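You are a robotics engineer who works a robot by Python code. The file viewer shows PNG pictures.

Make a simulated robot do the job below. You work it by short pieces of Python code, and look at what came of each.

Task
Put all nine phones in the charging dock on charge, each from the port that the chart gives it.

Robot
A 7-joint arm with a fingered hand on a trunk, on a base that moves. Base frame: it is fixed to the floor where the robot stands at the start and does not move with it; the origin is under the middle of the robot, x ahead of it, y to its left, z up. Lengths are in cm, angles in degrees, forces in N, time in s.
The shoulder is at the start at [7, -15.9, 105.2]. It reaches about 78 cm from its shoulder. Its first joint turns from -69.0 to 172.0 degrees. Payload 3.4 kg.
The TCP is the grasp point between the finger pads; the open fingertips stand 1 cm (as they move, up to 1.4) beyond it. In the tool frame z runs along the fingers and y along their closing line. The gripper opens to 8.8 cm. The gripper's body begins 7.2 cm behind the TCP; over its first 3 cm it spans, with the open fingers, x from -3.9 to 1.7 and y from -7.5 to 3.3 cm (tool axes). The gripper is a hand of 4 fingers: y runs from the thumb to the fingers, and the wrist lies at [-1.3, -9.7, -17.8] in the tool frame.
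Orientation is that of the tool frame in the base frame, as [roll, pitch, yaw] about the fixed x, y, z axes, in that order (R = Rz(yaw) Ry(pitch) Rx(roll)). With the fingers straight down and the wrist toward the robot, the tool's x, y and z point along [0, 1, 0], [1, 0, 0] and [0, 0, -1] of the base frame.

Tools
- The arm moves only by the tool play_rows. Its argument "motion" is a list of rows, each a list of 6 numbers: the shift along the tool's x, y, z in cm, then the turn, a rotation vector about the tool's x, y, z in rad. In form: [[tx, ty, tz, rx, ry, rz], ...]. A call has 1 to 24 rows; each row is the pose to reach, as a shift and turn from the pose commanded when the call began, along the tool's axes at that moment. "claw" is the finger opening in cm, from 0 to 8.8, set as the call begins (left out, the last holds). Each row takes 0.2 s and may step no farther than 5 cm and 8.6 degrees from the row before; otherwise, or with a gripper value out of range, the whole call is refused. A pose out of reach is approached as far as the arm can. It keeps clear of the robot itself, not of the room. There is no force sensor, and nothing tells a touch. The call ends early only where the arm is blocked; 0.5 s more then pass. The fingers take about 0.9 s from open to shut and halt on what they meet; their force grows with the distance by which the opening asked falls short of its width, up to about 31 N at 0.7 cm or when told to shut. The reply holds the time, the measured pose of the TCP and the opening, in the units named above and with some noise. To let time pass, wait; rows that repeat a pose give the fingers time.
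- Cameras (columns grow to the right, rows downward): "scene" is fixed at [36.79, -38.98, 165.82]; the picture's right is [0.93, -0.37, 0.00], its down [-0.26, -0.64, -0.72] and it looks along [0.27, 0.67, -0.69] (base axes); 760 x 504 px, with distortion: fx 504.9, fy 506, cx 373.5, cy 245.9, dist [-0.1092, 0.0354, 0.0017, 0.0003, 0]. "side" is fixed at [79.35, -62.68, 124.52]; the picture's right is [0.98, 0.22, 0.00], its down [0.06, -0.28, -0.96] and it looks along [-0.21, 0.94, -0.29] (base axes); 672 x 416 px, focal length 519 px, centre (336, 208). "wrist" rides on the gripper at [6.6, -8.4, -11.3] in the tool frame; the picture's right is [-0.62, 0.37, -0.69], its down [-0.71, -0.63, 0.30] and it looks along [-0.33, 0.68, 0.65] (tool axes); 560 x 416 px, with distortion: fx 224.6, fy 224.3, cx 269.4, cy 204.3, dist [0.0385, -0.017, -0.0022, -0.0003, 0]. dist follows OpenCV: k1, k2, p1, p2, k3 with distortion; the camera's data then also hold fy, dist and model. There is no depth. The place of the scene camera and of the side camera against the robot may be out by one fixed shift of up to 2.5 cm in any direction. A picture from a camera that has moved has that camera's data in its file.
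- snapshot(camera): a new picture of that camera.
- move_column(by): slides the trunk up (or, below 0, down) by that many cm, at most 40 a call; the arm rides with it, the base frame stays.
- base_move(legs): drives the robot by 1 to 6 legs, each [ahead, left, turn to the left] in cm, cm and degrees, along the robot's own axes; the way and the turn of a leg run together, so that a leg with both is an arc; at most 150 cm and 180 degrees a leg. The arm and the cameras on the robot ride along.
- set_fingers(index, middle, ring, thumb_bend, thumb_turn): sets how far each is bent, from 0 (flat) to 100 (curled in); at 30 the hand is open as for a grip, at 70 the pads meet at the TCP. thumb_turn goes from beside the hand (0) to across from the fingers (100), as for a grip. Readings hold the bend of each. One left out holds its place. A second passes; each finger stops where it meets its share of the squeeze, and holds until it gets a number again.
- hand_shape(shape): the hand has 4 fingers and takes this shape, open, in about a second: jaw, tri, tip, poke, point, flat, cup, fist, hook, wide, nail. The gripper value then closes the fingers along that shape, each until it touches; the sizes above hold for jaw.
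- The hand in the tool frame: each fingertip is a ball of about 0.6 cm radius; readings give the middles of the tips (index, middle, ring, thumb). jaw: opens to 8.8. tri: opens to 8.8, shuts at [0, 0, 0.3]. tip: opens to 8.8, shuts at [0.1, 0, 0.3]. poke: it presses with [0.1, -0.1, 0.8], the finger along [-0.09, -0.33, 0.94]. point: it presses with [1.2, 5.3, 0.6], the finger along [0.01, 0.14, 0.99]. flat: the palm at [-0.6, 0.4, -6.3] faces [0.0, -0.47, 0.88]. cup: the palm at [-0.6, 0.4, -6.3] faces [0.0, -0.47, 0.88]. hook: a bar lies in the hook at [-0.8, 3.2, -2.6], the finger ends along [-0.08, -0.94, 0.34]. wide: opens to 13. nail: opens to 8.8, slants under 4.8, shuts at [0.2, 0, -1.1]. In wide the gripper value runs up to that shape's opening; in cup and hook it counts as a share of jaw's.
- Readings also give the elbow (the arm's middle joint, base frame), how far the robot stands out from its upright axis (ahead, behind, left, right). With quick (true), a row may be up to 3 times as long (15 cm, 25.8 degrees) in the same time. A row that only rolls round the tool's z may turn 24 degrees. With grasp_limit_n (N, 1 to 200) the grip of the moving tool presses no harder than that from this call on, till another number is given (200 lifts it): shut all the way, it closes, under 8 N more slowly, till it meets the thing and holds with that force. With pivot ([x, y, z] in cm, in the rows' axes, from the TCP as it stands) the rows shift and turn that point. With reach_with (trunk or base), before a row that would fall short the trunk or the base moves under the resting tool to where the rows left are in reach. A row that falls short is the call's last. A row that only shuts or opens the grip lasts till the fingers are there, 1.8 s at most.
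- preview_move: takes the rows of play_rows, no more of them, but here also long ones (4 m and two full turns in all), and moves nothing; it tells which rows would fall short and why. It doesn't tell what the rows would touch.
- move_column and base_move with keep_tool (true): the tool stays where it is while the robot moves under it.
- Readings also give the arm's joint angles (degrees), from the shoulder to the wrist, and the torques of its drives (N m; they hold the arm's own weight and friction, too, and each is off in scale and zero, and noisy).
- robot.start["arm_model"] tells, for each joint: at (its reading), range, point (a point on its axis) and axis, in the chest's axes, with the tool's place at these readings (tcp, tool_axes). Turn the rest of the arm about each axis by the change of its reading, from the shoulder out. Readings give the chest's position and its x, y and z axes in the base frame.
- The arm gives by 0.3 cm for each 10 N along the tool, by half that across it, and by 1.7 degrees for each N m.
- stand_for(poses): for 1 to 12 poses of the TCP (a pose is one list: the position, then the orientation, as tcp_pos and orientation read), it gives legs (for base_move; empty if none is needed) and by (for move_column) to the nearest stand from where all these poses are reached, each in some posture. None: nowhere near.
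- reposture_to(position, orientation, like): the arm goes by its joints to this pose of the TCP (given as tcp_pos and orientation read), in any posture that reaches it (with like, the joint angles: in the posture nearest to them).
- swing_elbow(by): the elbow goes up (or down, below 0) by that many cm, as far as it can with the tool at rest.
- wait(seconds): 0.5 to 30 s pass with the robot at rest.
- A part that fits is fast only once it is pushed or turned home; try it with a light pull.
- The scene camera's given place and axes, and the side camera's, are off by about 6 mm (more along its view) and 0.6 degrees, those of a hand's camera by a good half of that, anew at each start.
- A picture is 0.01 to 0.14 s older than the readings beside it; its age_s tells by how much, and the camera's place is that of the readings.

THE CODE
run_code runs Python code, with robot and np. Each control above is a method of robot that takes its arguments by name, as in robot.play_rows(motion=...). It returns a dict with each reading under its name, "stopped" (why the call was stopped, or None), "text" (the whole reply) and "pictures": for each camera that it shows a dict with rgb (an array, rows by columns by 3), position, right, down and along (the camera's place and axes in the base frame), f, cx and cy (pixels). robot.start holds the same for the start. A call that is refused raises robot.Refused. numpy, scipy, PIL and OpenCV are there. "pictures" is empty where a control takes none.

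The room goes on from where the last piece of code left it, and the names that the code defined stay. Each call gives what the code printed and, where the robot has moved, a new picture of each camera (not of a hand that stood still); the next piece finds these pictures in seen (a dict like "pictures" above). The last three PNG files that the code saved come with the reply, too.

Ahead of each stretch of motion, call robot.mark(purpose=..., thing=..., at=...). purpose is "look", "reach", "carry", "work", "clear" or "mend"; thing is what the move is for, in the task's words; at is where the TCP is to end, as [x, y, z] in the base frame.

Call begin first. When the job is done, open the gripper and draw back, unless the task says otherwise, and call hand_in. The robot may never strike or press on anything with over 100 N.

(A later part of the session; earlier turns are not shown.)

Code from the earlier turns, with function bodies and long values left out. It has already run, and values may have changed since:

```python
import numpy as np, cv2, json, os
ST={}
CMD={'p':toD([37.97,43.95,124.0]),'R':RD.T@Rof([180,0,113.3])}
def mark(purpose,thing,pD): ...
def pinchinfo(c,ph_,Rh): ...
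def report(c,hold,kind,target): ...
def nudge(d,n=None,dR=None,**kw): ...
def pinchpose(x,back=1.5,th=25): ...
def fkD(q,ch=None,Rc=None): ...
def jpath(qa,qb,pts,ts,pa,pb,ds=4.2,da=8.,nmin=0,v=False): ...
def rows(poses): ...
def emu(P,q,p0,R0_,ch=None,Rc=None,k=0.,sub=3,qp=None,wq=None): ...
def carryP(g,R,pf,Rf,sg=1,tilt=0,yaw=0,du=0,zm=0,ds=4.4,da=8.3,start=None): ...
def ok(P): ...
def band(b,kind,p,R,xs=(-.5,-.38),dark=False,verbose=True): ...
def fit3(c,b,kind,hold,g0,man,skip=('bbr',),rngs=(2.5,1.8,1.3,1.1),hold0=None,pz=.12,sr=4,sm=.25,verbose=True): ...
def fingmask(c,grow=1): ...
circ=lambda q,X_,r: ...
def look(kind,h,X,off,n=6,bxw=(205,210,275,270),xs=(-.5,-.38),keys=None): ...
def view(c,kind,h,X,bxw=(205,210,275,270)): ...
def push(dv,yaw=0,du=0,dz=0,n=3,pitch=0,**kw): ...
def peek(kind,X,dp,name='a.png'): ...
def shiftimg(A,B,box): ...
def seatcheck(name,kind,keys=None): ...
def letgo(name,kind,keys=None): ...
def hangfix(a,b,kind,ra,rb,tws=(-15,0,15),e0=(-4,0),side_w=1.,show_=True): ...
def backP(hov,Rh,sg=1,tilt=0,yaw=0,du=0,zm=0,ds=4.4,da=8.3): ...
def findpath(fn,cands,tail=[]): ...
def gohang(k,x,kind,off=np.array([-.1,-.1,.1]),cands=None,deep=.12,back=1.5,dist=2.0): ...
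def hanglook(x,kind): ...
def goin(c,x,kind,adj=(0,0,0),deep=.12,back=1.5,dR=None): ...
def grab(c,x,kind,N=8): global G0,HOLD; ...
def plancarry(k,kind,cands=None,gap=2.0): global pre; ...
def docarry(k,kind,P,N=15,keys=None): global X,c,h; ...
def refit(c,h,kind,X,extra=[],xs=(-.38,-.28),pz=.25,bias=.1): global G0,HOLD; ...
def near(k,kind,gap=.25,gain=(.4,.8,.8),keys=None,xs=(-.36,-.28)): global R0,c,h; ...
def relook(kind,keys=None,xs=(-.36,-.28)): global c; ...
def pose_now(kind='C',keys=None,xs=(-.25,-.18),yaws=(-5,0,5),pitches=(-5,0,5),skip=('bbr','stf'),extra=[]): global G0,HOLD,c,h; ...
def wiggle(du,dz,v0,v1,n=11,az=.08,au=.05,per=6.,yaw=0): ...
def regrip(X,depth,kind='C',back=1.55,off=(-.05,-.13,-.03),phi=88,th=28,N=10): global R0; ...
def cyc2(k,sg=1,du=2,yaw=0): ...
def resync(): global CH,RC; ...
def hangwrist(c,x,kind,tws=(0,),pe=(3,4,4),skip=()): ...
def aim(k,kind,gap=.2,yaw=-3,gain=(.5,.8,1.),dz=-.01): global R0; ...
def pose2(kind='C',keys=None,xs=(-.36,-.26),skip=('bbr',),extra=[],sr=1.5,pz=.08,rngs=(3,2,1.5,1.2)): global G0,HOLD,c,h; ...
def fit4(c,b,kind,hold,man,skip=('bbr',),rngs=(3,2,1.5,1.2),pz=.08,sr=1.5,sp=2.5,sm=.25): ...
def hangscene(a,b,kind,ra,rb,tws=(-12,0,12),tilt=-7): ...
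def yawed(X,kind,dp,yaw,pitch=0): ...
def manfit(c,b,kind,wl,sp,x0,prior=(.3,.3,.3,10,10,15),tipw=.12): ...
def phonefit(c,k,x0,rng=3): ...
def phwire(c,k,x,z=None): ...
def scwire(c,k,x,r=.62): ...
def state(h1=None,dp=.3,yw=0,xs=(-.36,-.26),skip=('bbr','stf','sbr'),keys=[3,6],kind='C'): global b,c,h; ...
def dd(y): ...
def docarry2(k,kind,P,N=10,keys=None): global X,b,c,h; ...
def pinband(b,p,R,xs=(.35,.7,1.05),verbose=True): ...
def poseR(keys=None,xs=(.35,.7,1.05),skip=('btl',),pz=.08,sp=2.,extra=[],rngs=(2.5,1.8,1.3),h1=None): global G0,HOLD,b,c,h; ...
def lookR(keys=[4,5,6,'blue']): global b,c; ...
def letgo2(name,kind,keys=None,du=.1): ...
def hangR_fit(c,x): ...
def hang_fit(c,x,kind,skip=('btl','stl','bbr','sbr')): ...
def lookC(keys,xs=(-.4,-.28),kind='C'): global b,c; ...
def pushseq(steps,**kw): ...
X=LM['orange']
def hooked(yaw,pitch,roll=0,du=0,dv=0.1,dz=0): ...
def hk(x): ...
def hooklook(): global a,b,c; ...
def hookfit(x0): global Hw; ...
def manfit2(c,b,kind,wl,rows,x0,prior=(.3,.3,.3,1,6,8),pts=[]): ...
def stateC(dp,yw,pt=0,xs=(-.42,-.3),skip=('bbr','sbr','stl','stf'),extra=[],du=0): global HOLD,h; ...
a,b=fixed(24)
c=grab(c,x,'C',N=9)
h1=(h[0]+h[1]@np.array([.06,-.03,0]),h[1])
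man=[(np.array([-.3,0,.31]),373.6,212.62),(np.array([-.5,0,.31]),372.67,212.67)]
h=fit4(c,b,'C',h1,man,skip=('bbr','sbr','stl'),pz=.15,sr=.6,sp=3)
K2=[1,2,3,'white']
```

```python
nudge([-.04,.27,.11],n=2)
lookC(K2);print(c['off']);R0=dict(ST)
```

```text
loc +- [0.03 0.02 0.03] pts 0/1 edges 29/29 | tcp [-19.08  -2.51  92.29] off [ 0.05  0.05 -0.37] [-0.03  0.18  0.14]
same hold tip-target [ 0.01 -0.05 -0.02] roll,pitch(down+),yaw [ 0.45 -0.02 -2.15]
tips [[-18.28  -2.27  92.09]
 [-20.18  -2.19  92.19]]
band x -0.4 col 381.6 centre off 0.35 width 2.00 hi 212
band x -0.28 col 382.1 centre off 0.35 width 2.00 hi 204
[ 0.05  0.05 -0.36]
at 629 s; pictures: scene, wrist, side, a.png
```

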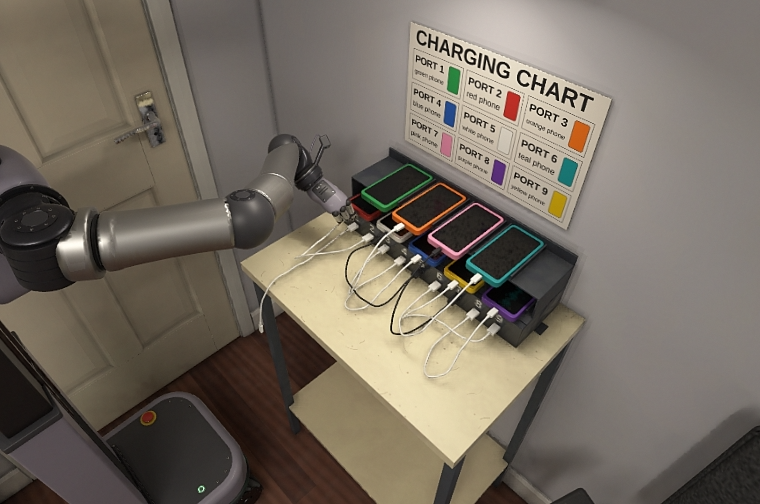

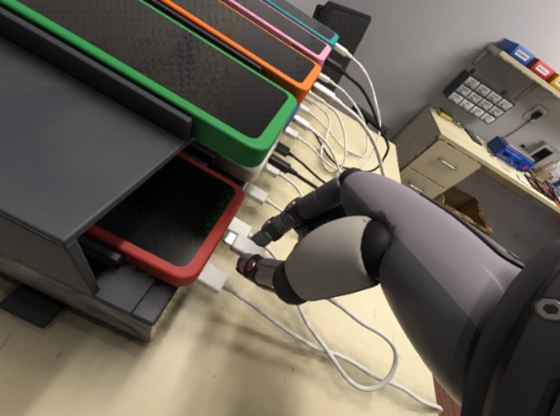

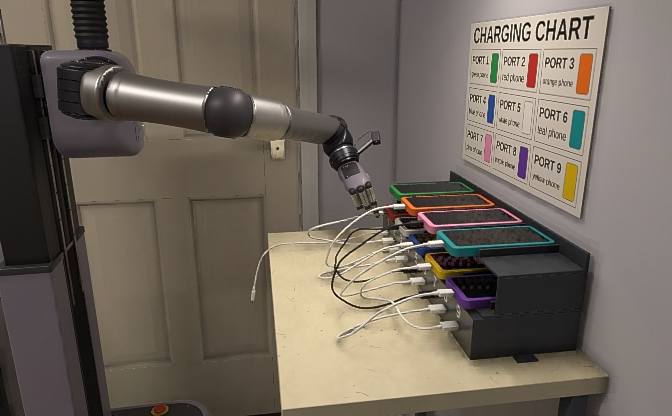

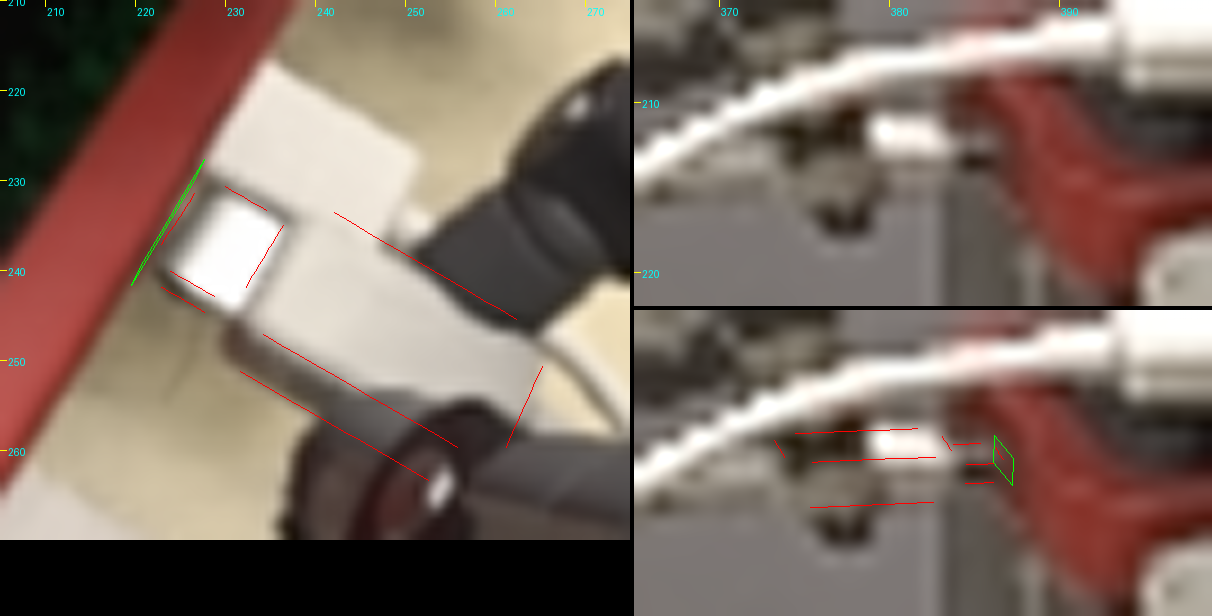

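```python
mark('work','USB-C plug into the red phone',CMD['p']+[-.1,.7,0])
pushseq([(.1,0,.05,0),(.25,-.01,.05,0),(.42,-.04,.04,0),(.55,-.08,.02,0)])
lookC(K2);print(c['off'])
stateC(.25,-2,0,xs=(-.4,-.28))
```

```text
F [-0.71  2.74  0.87] adv [-0.03  0.39  0.11] open 0.83 tips [0.19, 0.78, 0.31] [0.08, -1.11, 0.19]
loc +- [0.02 0.02 0.02] pts 0/2 edges 32/32 | tcp [-19.01  -2.22  92.53] off [ 0.2  -0.21 -0.15] [-0.39  0.1   0.01]
same hold tip-target [0.06 0.24 0.21] roll,pitch(down+),yaw [ 0.37  0.29 -2.26]
tips [[-18.23  -1.97  92.33]
 [-20.13  -1.98  92.39]]
band x -0.4 col 383.1 centre off 1.00 width 1.50 hi 199
band x -0.28 col 383.6 centre off 1.20 width 1.70 hi 183
[ 0.18 -0.2  -0.14]
band x -0.4 col 383.0 centre off 0.10 width 1.50 hi 199
band x -0.28 col 383.5 centre off 0.20 width 1.70 hi 191
d [-0.1  -0.05  0.01  0.02 -1.34 -1.51] side [ 0.05 -0.06] [('btl', -0.3), ('btl', 0.4), ('bbl', 0.1), ('sbl', -0.4), ('str', 0.0), ('btf', -0.2), ('btf', 0.2)]
tip-target [0.1  0.14 0.06] roll,pitch(down+),yaw [ 0.04 -1.34 -3.51]
pinch [[-1.41 -1.    0.13]
 [-1.53  0.9   0.18]]
at 630 s; pictures: scene, wrist, side, a.png
```

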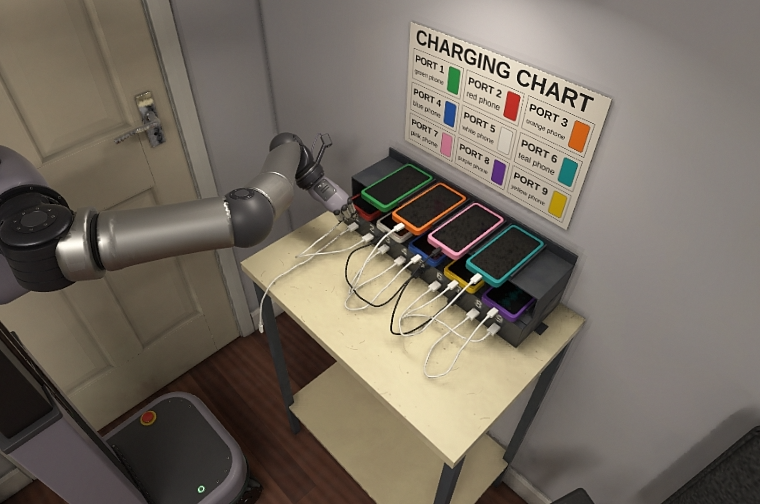

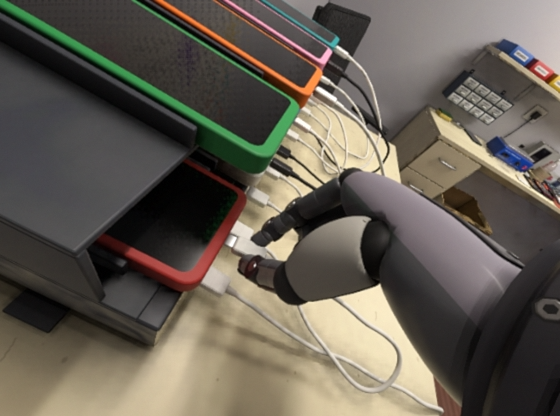

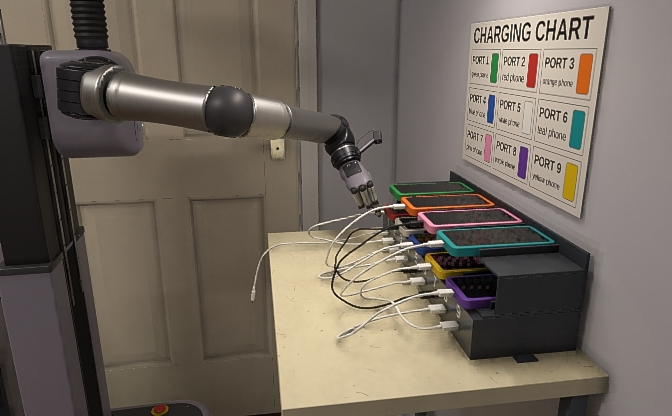

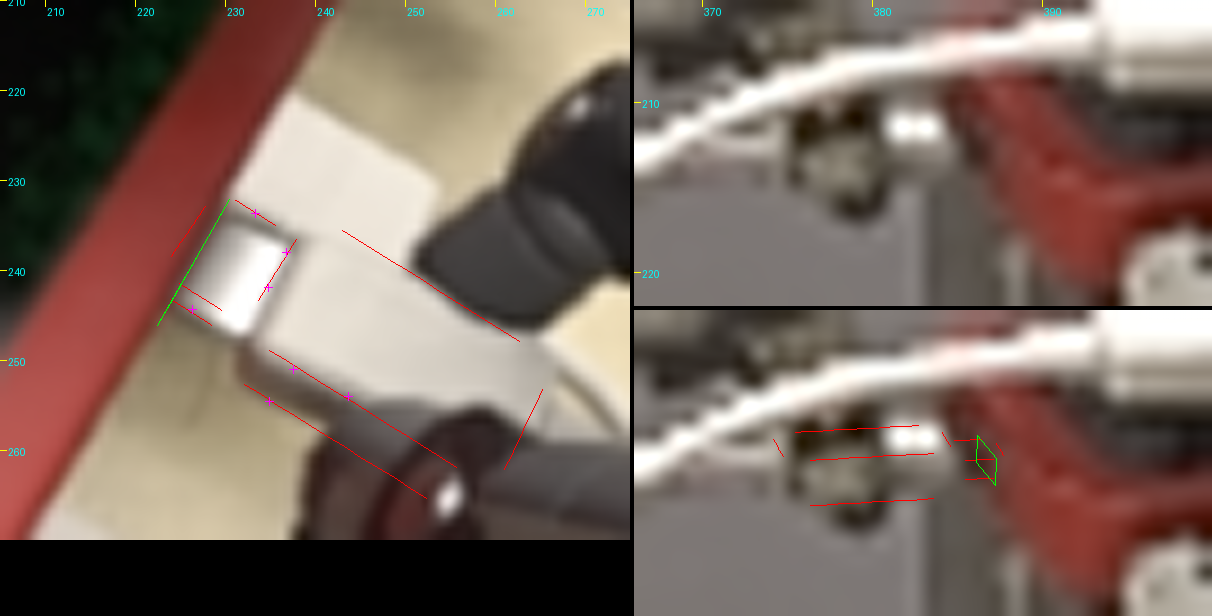

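```python
pushseq([(.05,-.03,-.1,0),(.15,-.08,-.19,0),(.28,-.13,-.23,-.5)])
h=h1=(h[0],h[1])
lookC(K2);print(c['off'])
stateC(.25,-2,0,xs=(-.4,-.28))
```

```text
F [-1.86  5.81  0.38] adv [-0.07  0.39 -0.01] open 0.78 tips [0.19, 0.78, 0.31] [0.04, -1.13, 0.18]
loc +- [0.03 0.02 0.01] pts 1/2 edges 22/26 | tcp [-19.15  -2.04  92.23] off [ 0.19 -0.31 -0.22] [ 0.07 -0.07 -0.11]
same hold tip-target [ 0.02  0.31 -0.23] roll,pitch(down+),yaw [-0.14 -1.71 -4.14]
tips [[-18.34  -1.82  92.03]
 [-20.26  -1.84  92.07]]
band x -0.4 col 383.2 centre off -0.60 width 2.10 hi 202
band x -0.28 col 383.7 centre off -0.40 width 2.10 hi 176
[ 0.2  -0.32 -0.22]
band x -0.4 col 383.0 centre off 0.60 width 2.10 hi 206
band x -0.28 col 383.5 centre off 0.65 width 2.20 hi 192
d [-0.1   0.11 -0.05 -0.05  1.77 -5.22] side [-0.02 -0.04] [('btl', 0.1), ('btl', 0.0), ('bbl', -0.2), ('sbl', -1.2), ('btr', 0.3), ('str', 0.7), ('btf', -0.5), ('btf', 0.0), ('btb', 0.3)]
tip-target [ 0.08  0.15 -0.12] roll,pitch(down+),yaw [-0.13  1.77 -7.23]
pinch [[-1.2  -1.03 -0.11]
 [-1.47  0.88 -0.07]]
at 631 s; pictures: scene, wrist, side, a.png
```

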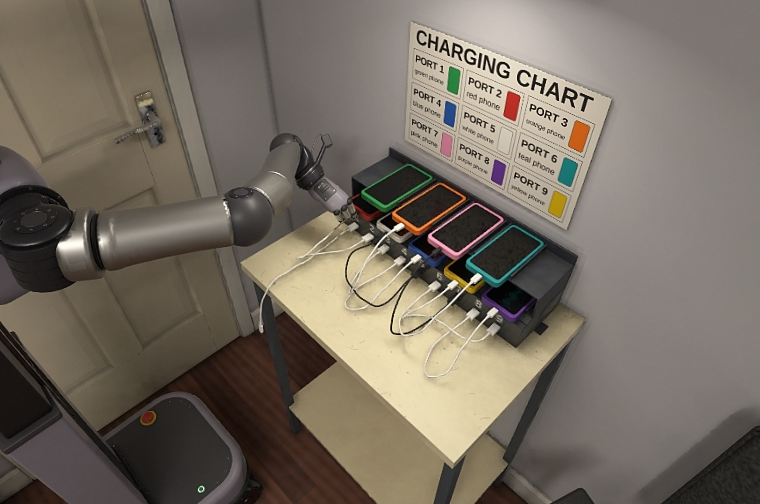

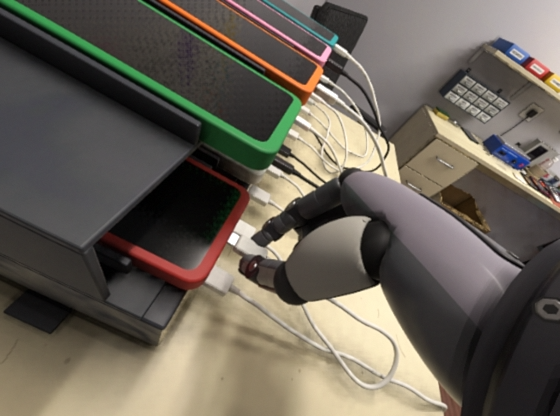

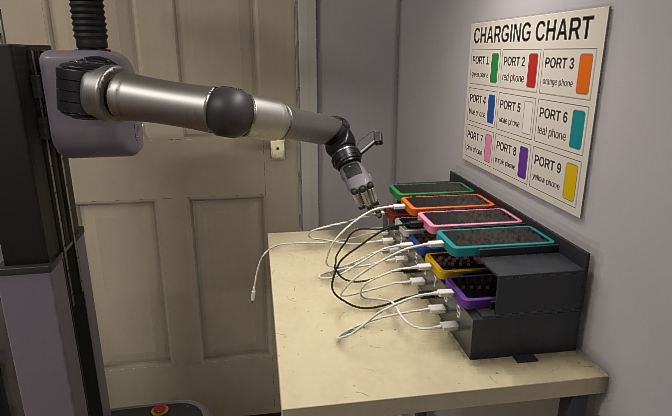

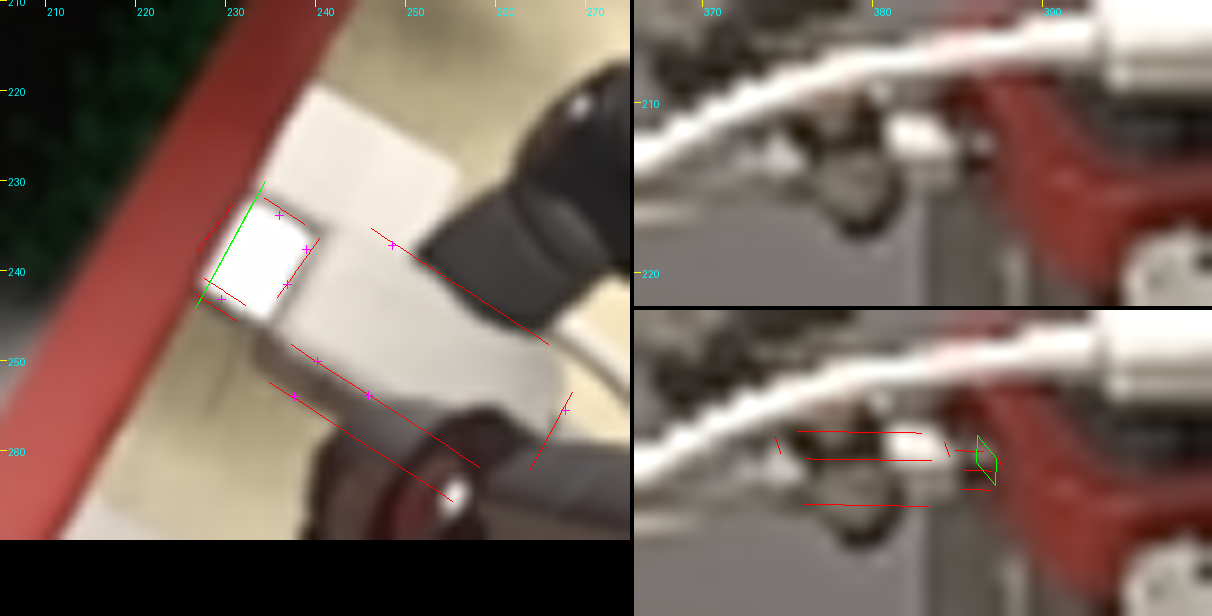

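```python
pushseq([(0,.06,.07,.5),(0,.12,.14,1),(.02,.12,.14,1)])
lookC(K2);print(c['off'])
stateC(.2,-2,0,xs=(-.4,-.28))
```

```text
F [-1.81  5.67  0.74] adv [-0.11  0.35  0.03] open 0.78 tips [0.19, 0.78, 0.31] [0.04, -1.13, 0.18]
loc +- [0.03 0.02 0.01] pts 1/2 edges 23/28 | tcp [-19.15  -2.02  92.39] off [ 0.07 -0.32 -0.2 ] [-0.14 -0.15 -0.2 ]
same hold tip-target [0.03 0.16 0.05] roll,pitch(down+),yaw [-0.24  2.   -6.3 ]
tips [[-18.35  -1.8   92.2 ]
 [-20.27  -1.85  92.24]]
band x -0.4 col 382.6 centre off 0.70 width 1.90 hi 212
band x -0.28 col 383.2 centre off 0.70 width 1.90 hi 209
[ 0.07 -0.33 -0.18]
band x -0.4 col 382.8 centre off 0.30 width 1.90 hi 211
band x -0.28 col 383.3 centre off 0.35 width 2.00 hi 208
d [ 0.01 -0.01 -0.02 -0.37  0.9   1.89] side [ 0.01 -0.03] [('btl', 0.0), ('btl', 0.2), ('bbl', -0.3), ('sbl', -0.0), ('str', 0.0), ('btf', -0.0), ('btf', 0.0)]
tip-target [-0.06  0.21 -0.05] roll,pitch(down+),yaw [-0.35  0.91 -0.11]
pinch [[-1.35 -0.91  0.02]
 [-1.41  1.01  0.07]]
at 632 s; pictures: scene, wrist, side, a.png
```

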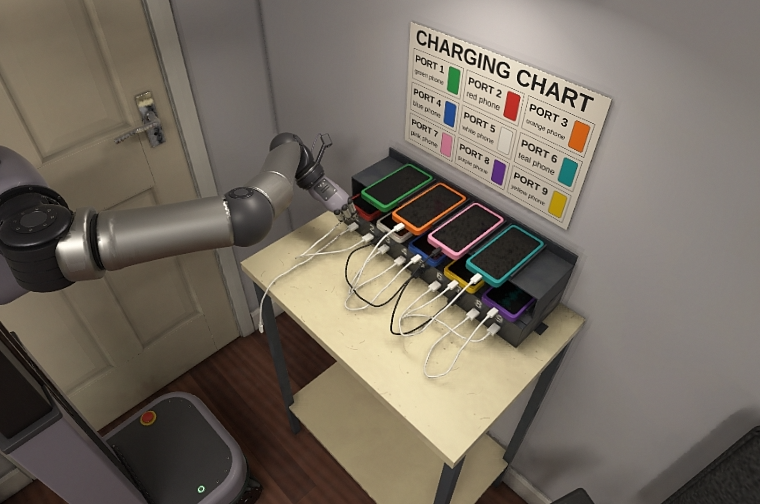

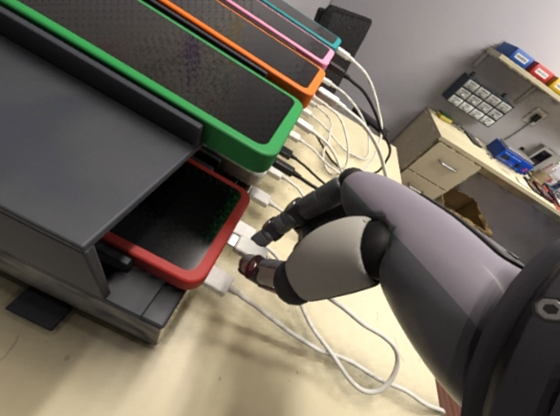

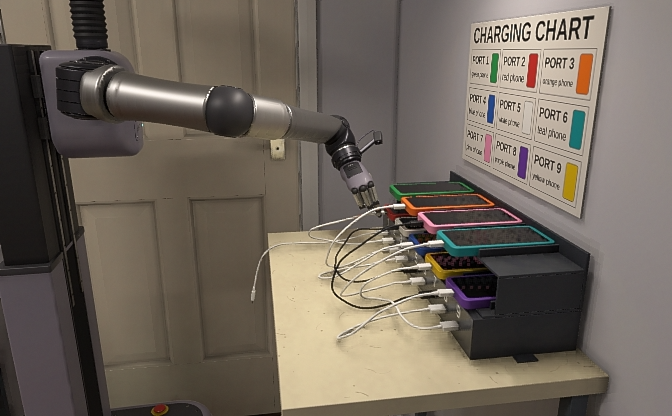

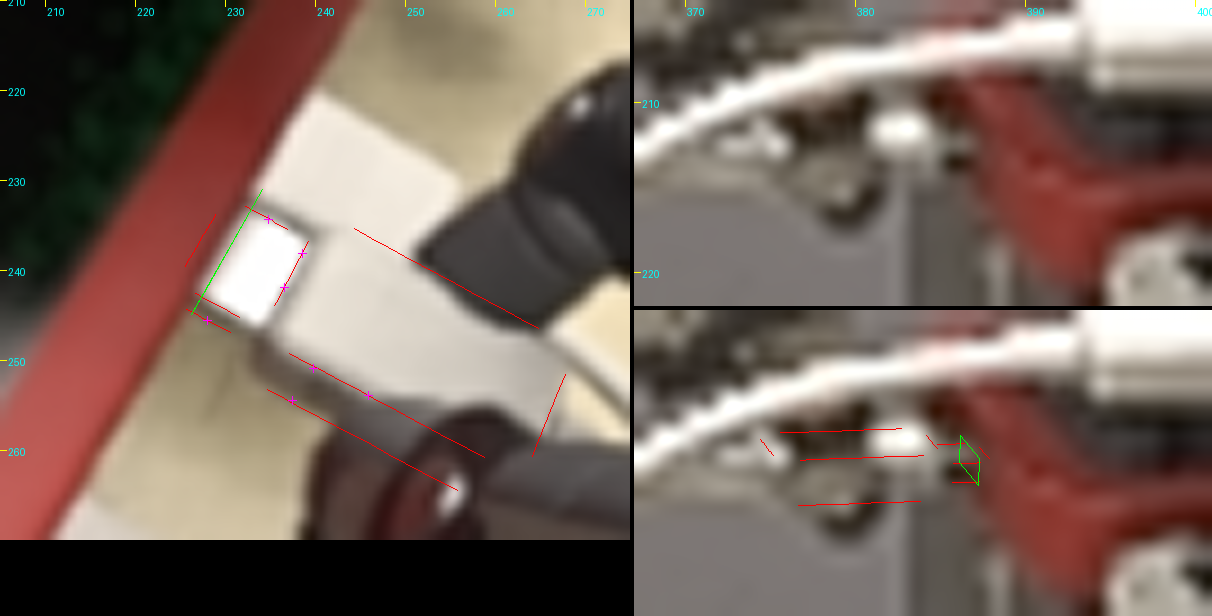

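```python
pushseq([(.05,-.04,0,0),(.14,-.08,-.02,-.5),(.24,-.1,-.03,-1)],claw=0,grasp_limit_n=14)
lookC(K2);print(c['off'])
stateC(.25,-2,0,xs=(-.4,-.28))
```

```text
F [-1.1   5.91 -0.13] adv [-0.17  0.77 -0.06] open 0.73 tips [0.16, 0.86, 0.23] [-0.04, -1.03, 0.19]
loc +- [0.04 0.02 0.02] pts 1/2 edges 28/28 | tcp [-19.03  -1.83  92.27] off [ 0.29 -0.36 -0.28] [-0.26 -0.4   0.18]
same hold tip-target [-0.    0.42 -0.13] roll,pitch(down+),yaw [-0.52  0.89 -0.72]
tips [[-18.24  -1.66  92.19]
 [-20.14  -1.71  92.12]]
band x -0.4 col 383.8 centre off -0.15 width 2.00 hi 185
band x -0.28 col 384.3 centre off 0.10 width 2.30 hi 152
[ 0.2  -0.36 -0.24]
band x -0.4 col 383.0 centre off 0.30 width 1.90 hi 209
band x -0.28 col 383.5 centre off 0.30 width 1.90 hi 199
d [ 0.02  0.07 -0.03  0.28  0.35 -2.76] side [0.02 0.03] [('btl', 0.5), ('bbl', -0.4), ('sbl', -1.1), ('btr', 0.0), ('btr', 0.1), ('str', 1.0), ('btf', -0.4), ('btf', 0.3), ('btb', 0.7)]
tip-target [ 0.04  0.27 -0.04] roll,pitch(down+),yaw [ 0.28  0.35 -4.76]
pinch [[-1.2  -1.08  0.03]
 [-1.4   0.81 -0.05]]
at 633 s; pictures: scene, wrist, side, a.png
```

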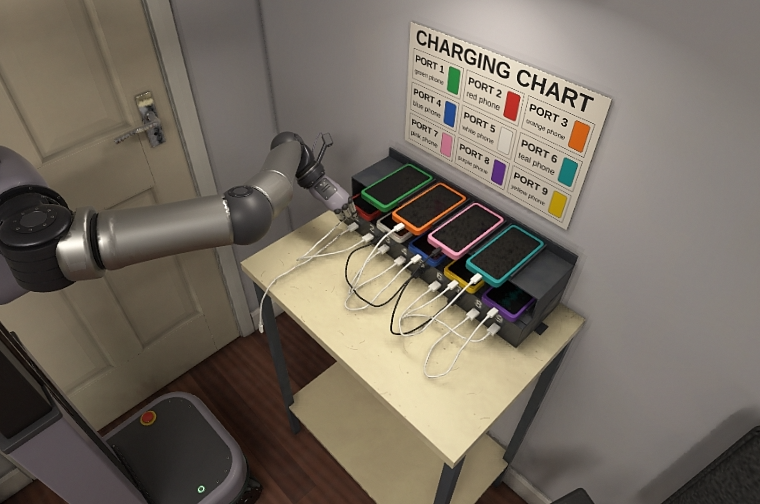

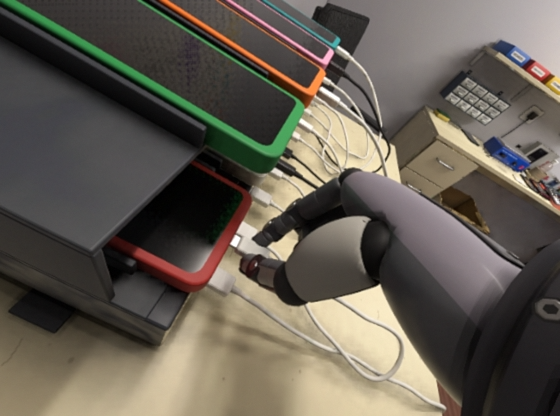

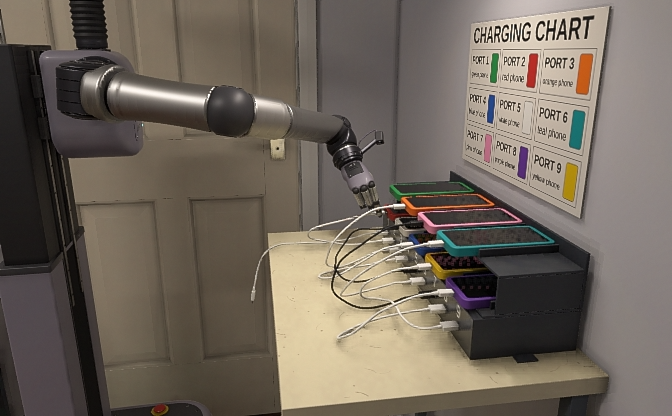

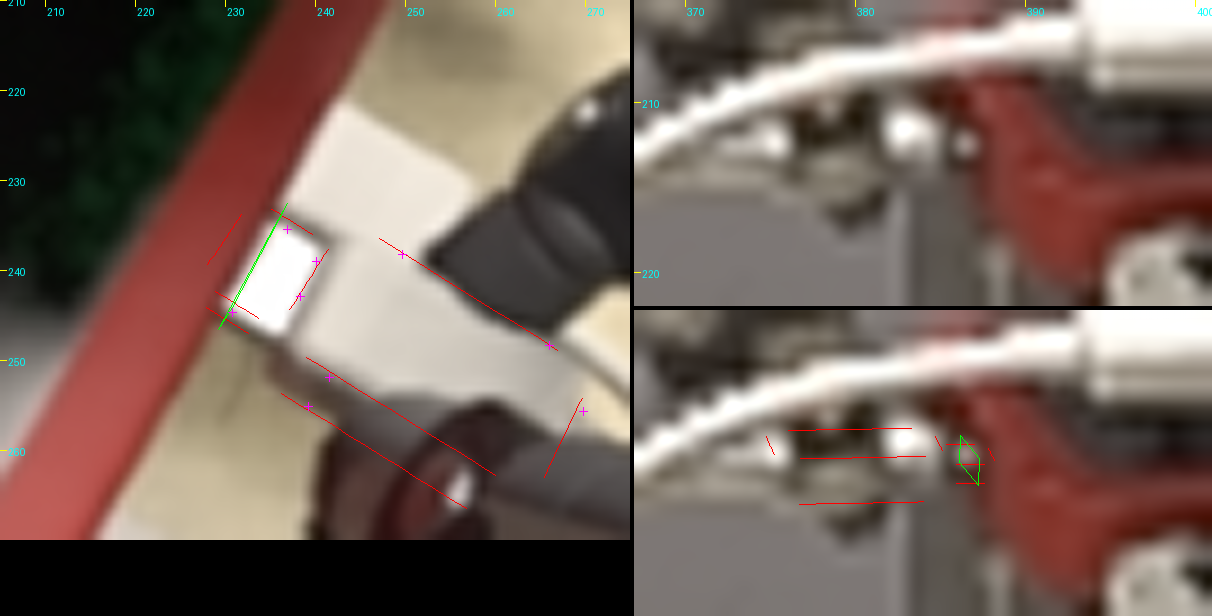

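```python
push(.45,du=-.17,dz=-.04,yaw=-1.5,claw=0,grasp_limit_n=18)
lookC(K2);print(c['off'])
stateC(.4,-2,0,xs=(-.35,-.25))
```

```text
F [-1.15  9.9  -0.6 ] adv [-0.38  0.97  0.07] open 0.74 tips [0.16, 0.86, 0.23] [0.14, -1.05, 0.1]
loc +- [0.06 0.02 0.04] pts 0/1 edges 24/25 | tcp [-19.32  -1.48  92.37] off [ 0.17 -0.46 -0.15] [-0.22 -0.26 -0.2 ]
same hold tip-target [-0.24  0.62  0.11] roll,pitch(down+),yaw [ 0.33  0.39 -6.65]
tips [[-18.58  -1.34  92.34]
 [-20.49  -1.19  92.42]]
band x -0.4 col 384.4 centre off 1.00 width 2.10 hi 211
band x -0.28 col 384.9 centre off 1.15 width 2.00 hi 199
[ 0.03 -0.46 -0.05]
band x -0.35 col 383.9 centre off -0.00 width 1.90 hi 217
band x -0.25 col 384.4 centre off -0.00 width 2.10 hi 211
d [ 0.09  0.06 -0.01 -0.6  -0.92  1.99] side [0.03 0.02] [('btl', 0.4), ('bbl', -0.1), ('btr', -1.0), ('str', 0.1), ('btf', 0.5), ('btf', -0.2), ('btb', -0.1)]
tip-target [-0.13  0.49  0.02] roll,pitch(down+),yaw [-0.62 -0.91 -0.01]
pinch [[-1.18 -0.75  0.14]
 [-1.03  1.15  0.25]]
at 634 s; pictures: scene, wrist, side, a.png
```

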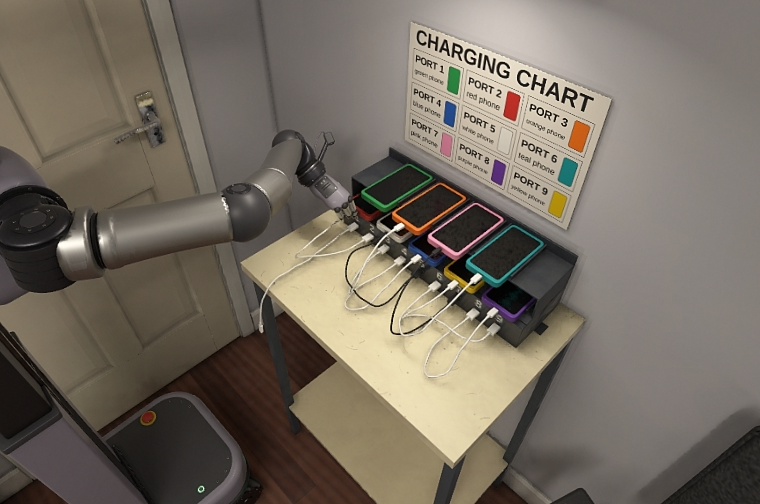

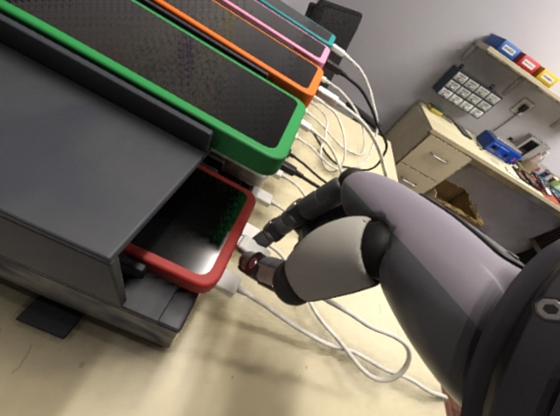

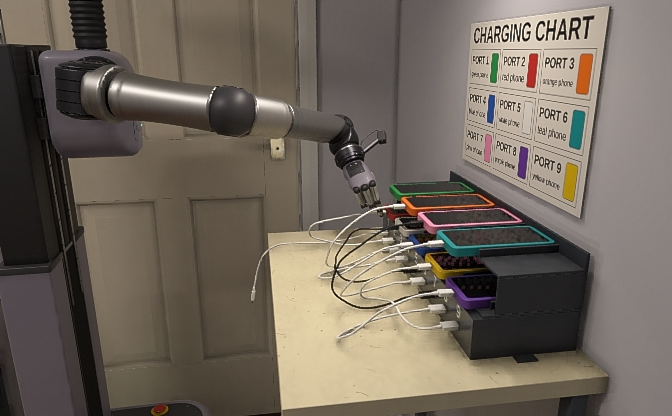

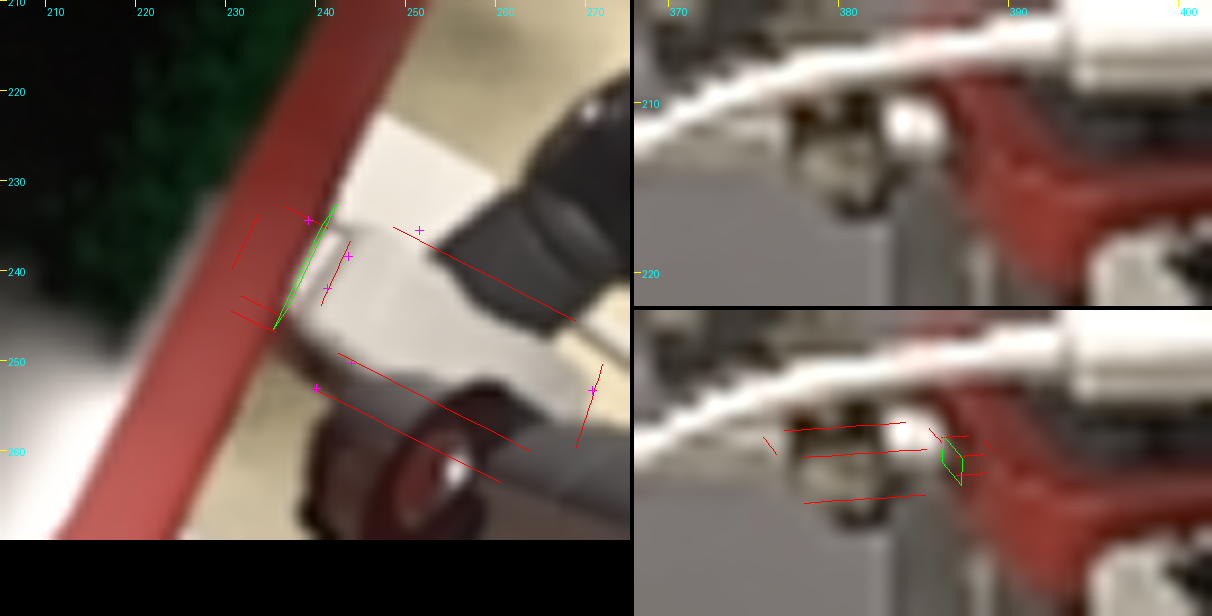

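```python
push(.48,du=.08,dz=-.1,yaw=0,claw=0,grasp_limit_n=21)
c_=peek('C',X,.66)
```

```text
F [-1.41 13.58 -0.74] adv [-0.09  1.45  0.14] open 0.68 tips [0.16, 0.86, 0.23] [-0.06, -1.0, 0.18]
at 635 s; pictures: scene, wrist, side, a.png
```

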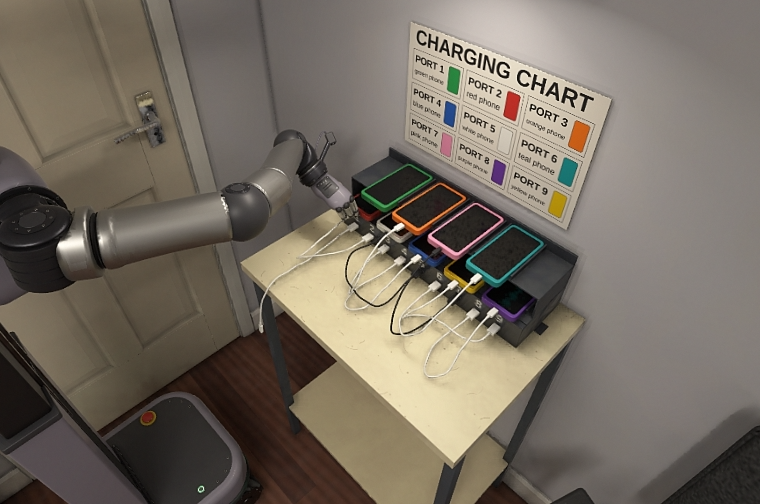

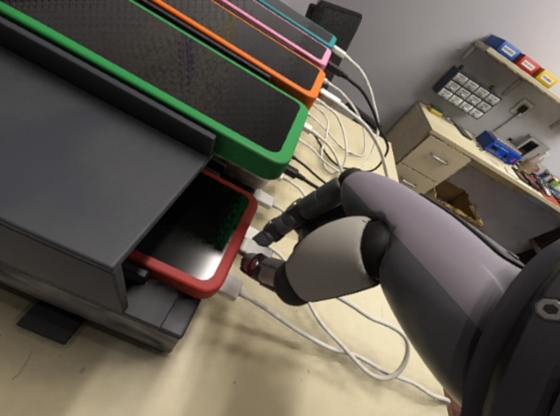

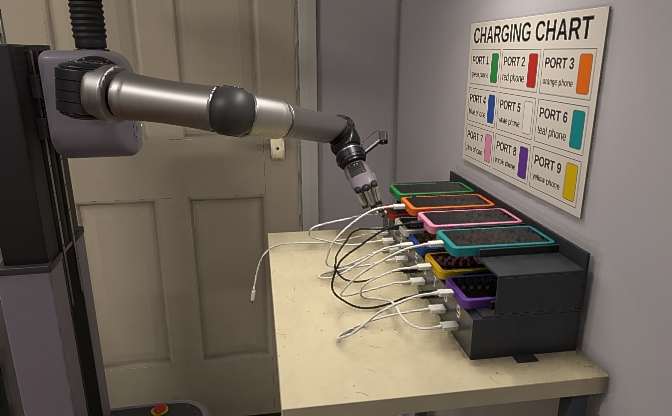

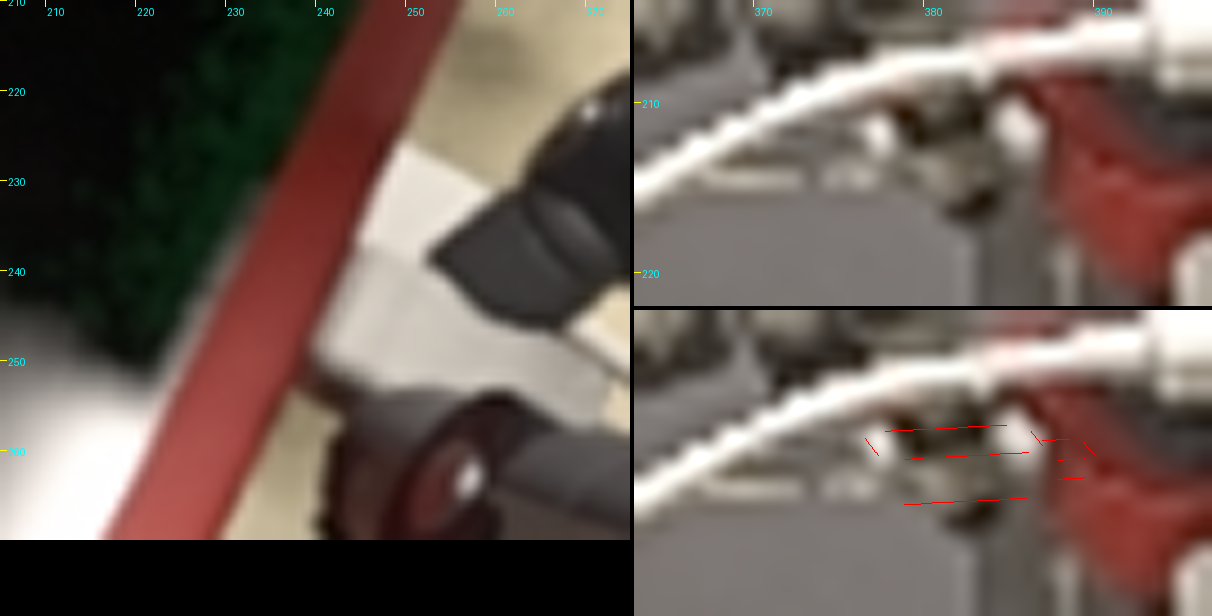

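```python
push(.22,du=-.02,dz=-.03,n=2,claw=0,grasp_limit_n=22)
c_=peek('C',X,.66,name='b.png')
mark('work','light pull on the plug in the red phone',CMD['p']+[.25,-1.25,.15])
push(-1.25,du=.25,dz=.15,yaw=3,claw=0,grasp_limit_n=11)
c_=peek('C',X,.66)
```

```text
F [-1.37 14.63 -2.27] adv [-0.09  1.53  0.09] open 0.67 tips [0.16, 0.86, 0.23] [-0.1, -0.91, 0.1]
F [ 1.07 -2.   -1.5 ] adv [-0.04  0.96 -0.02] open 0.79 tips [0.18, 0.7, 0.32] [0.26, -1.18, 0.2]
at 638 s; pictures: scene, wrist, side, b.png, a.png
```

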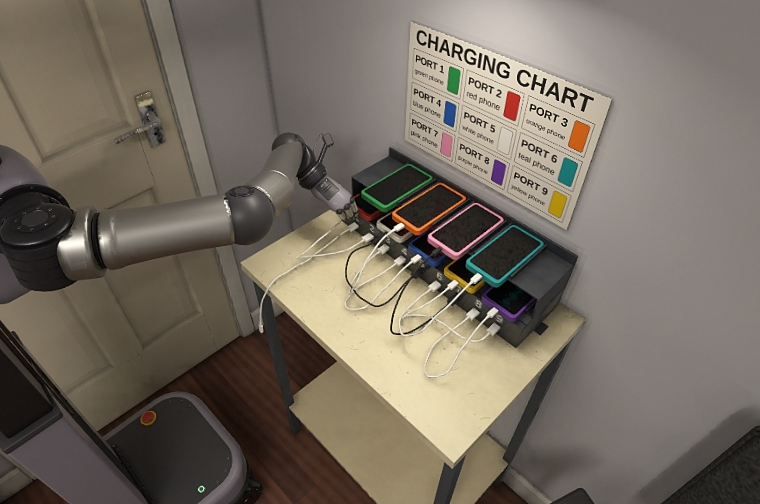

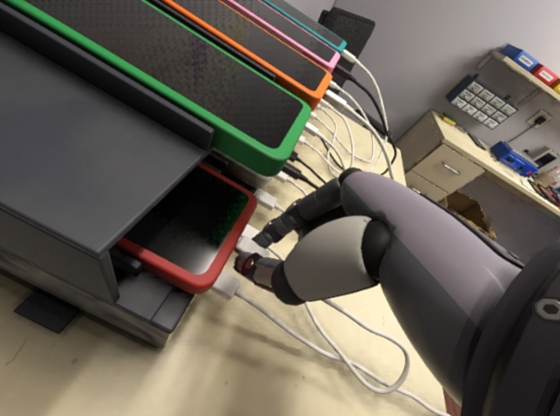

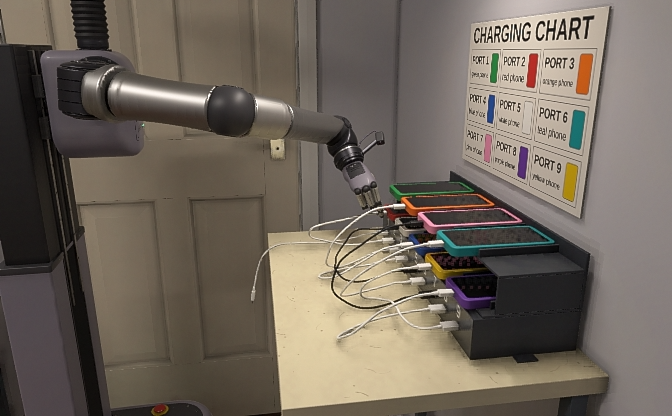

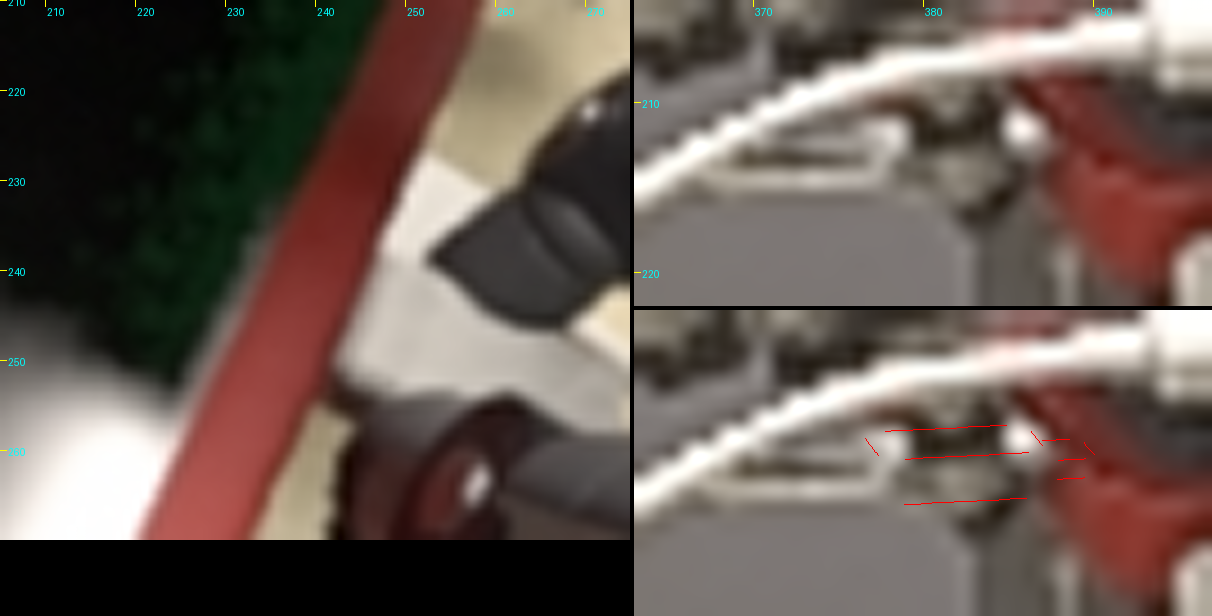

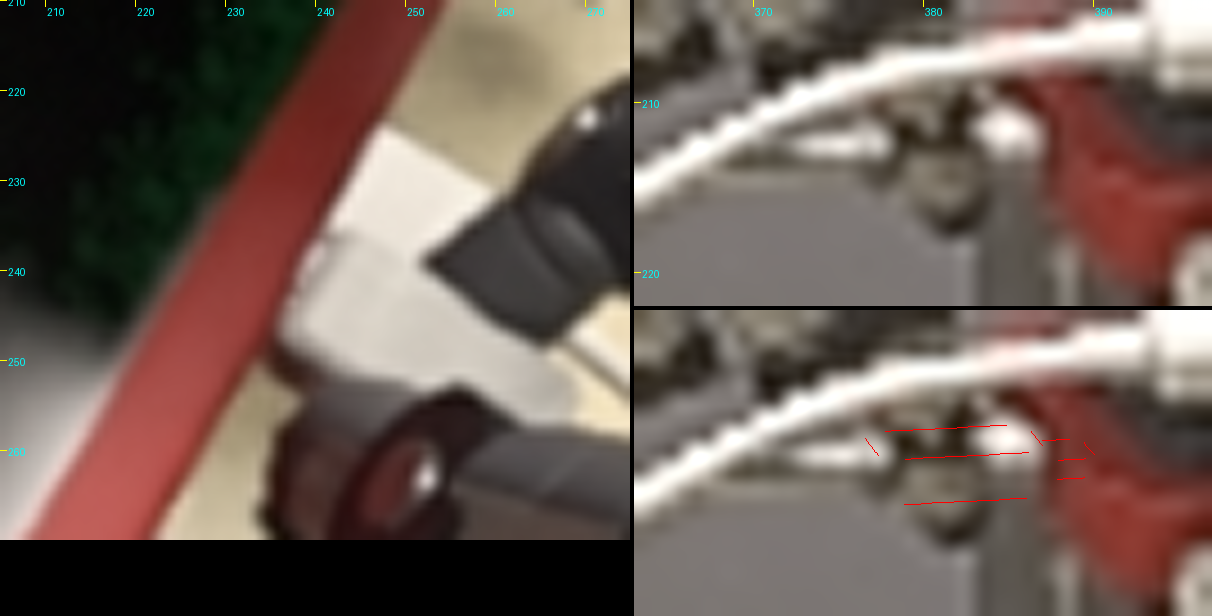

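```python
push(-.25,du=.1,dz=.1,n=2)
c_=peek('C',X,.66)
```

```text
F [ 1.3  -3.92 -0.6 ] adv [ 0.14  0.79 -0.15] open 0.78 tips [0.18, 0.7, 0.32] [0.26, -1.18, 0.2]
at 639 s; pictures: scene, wrist, side, a.png
```

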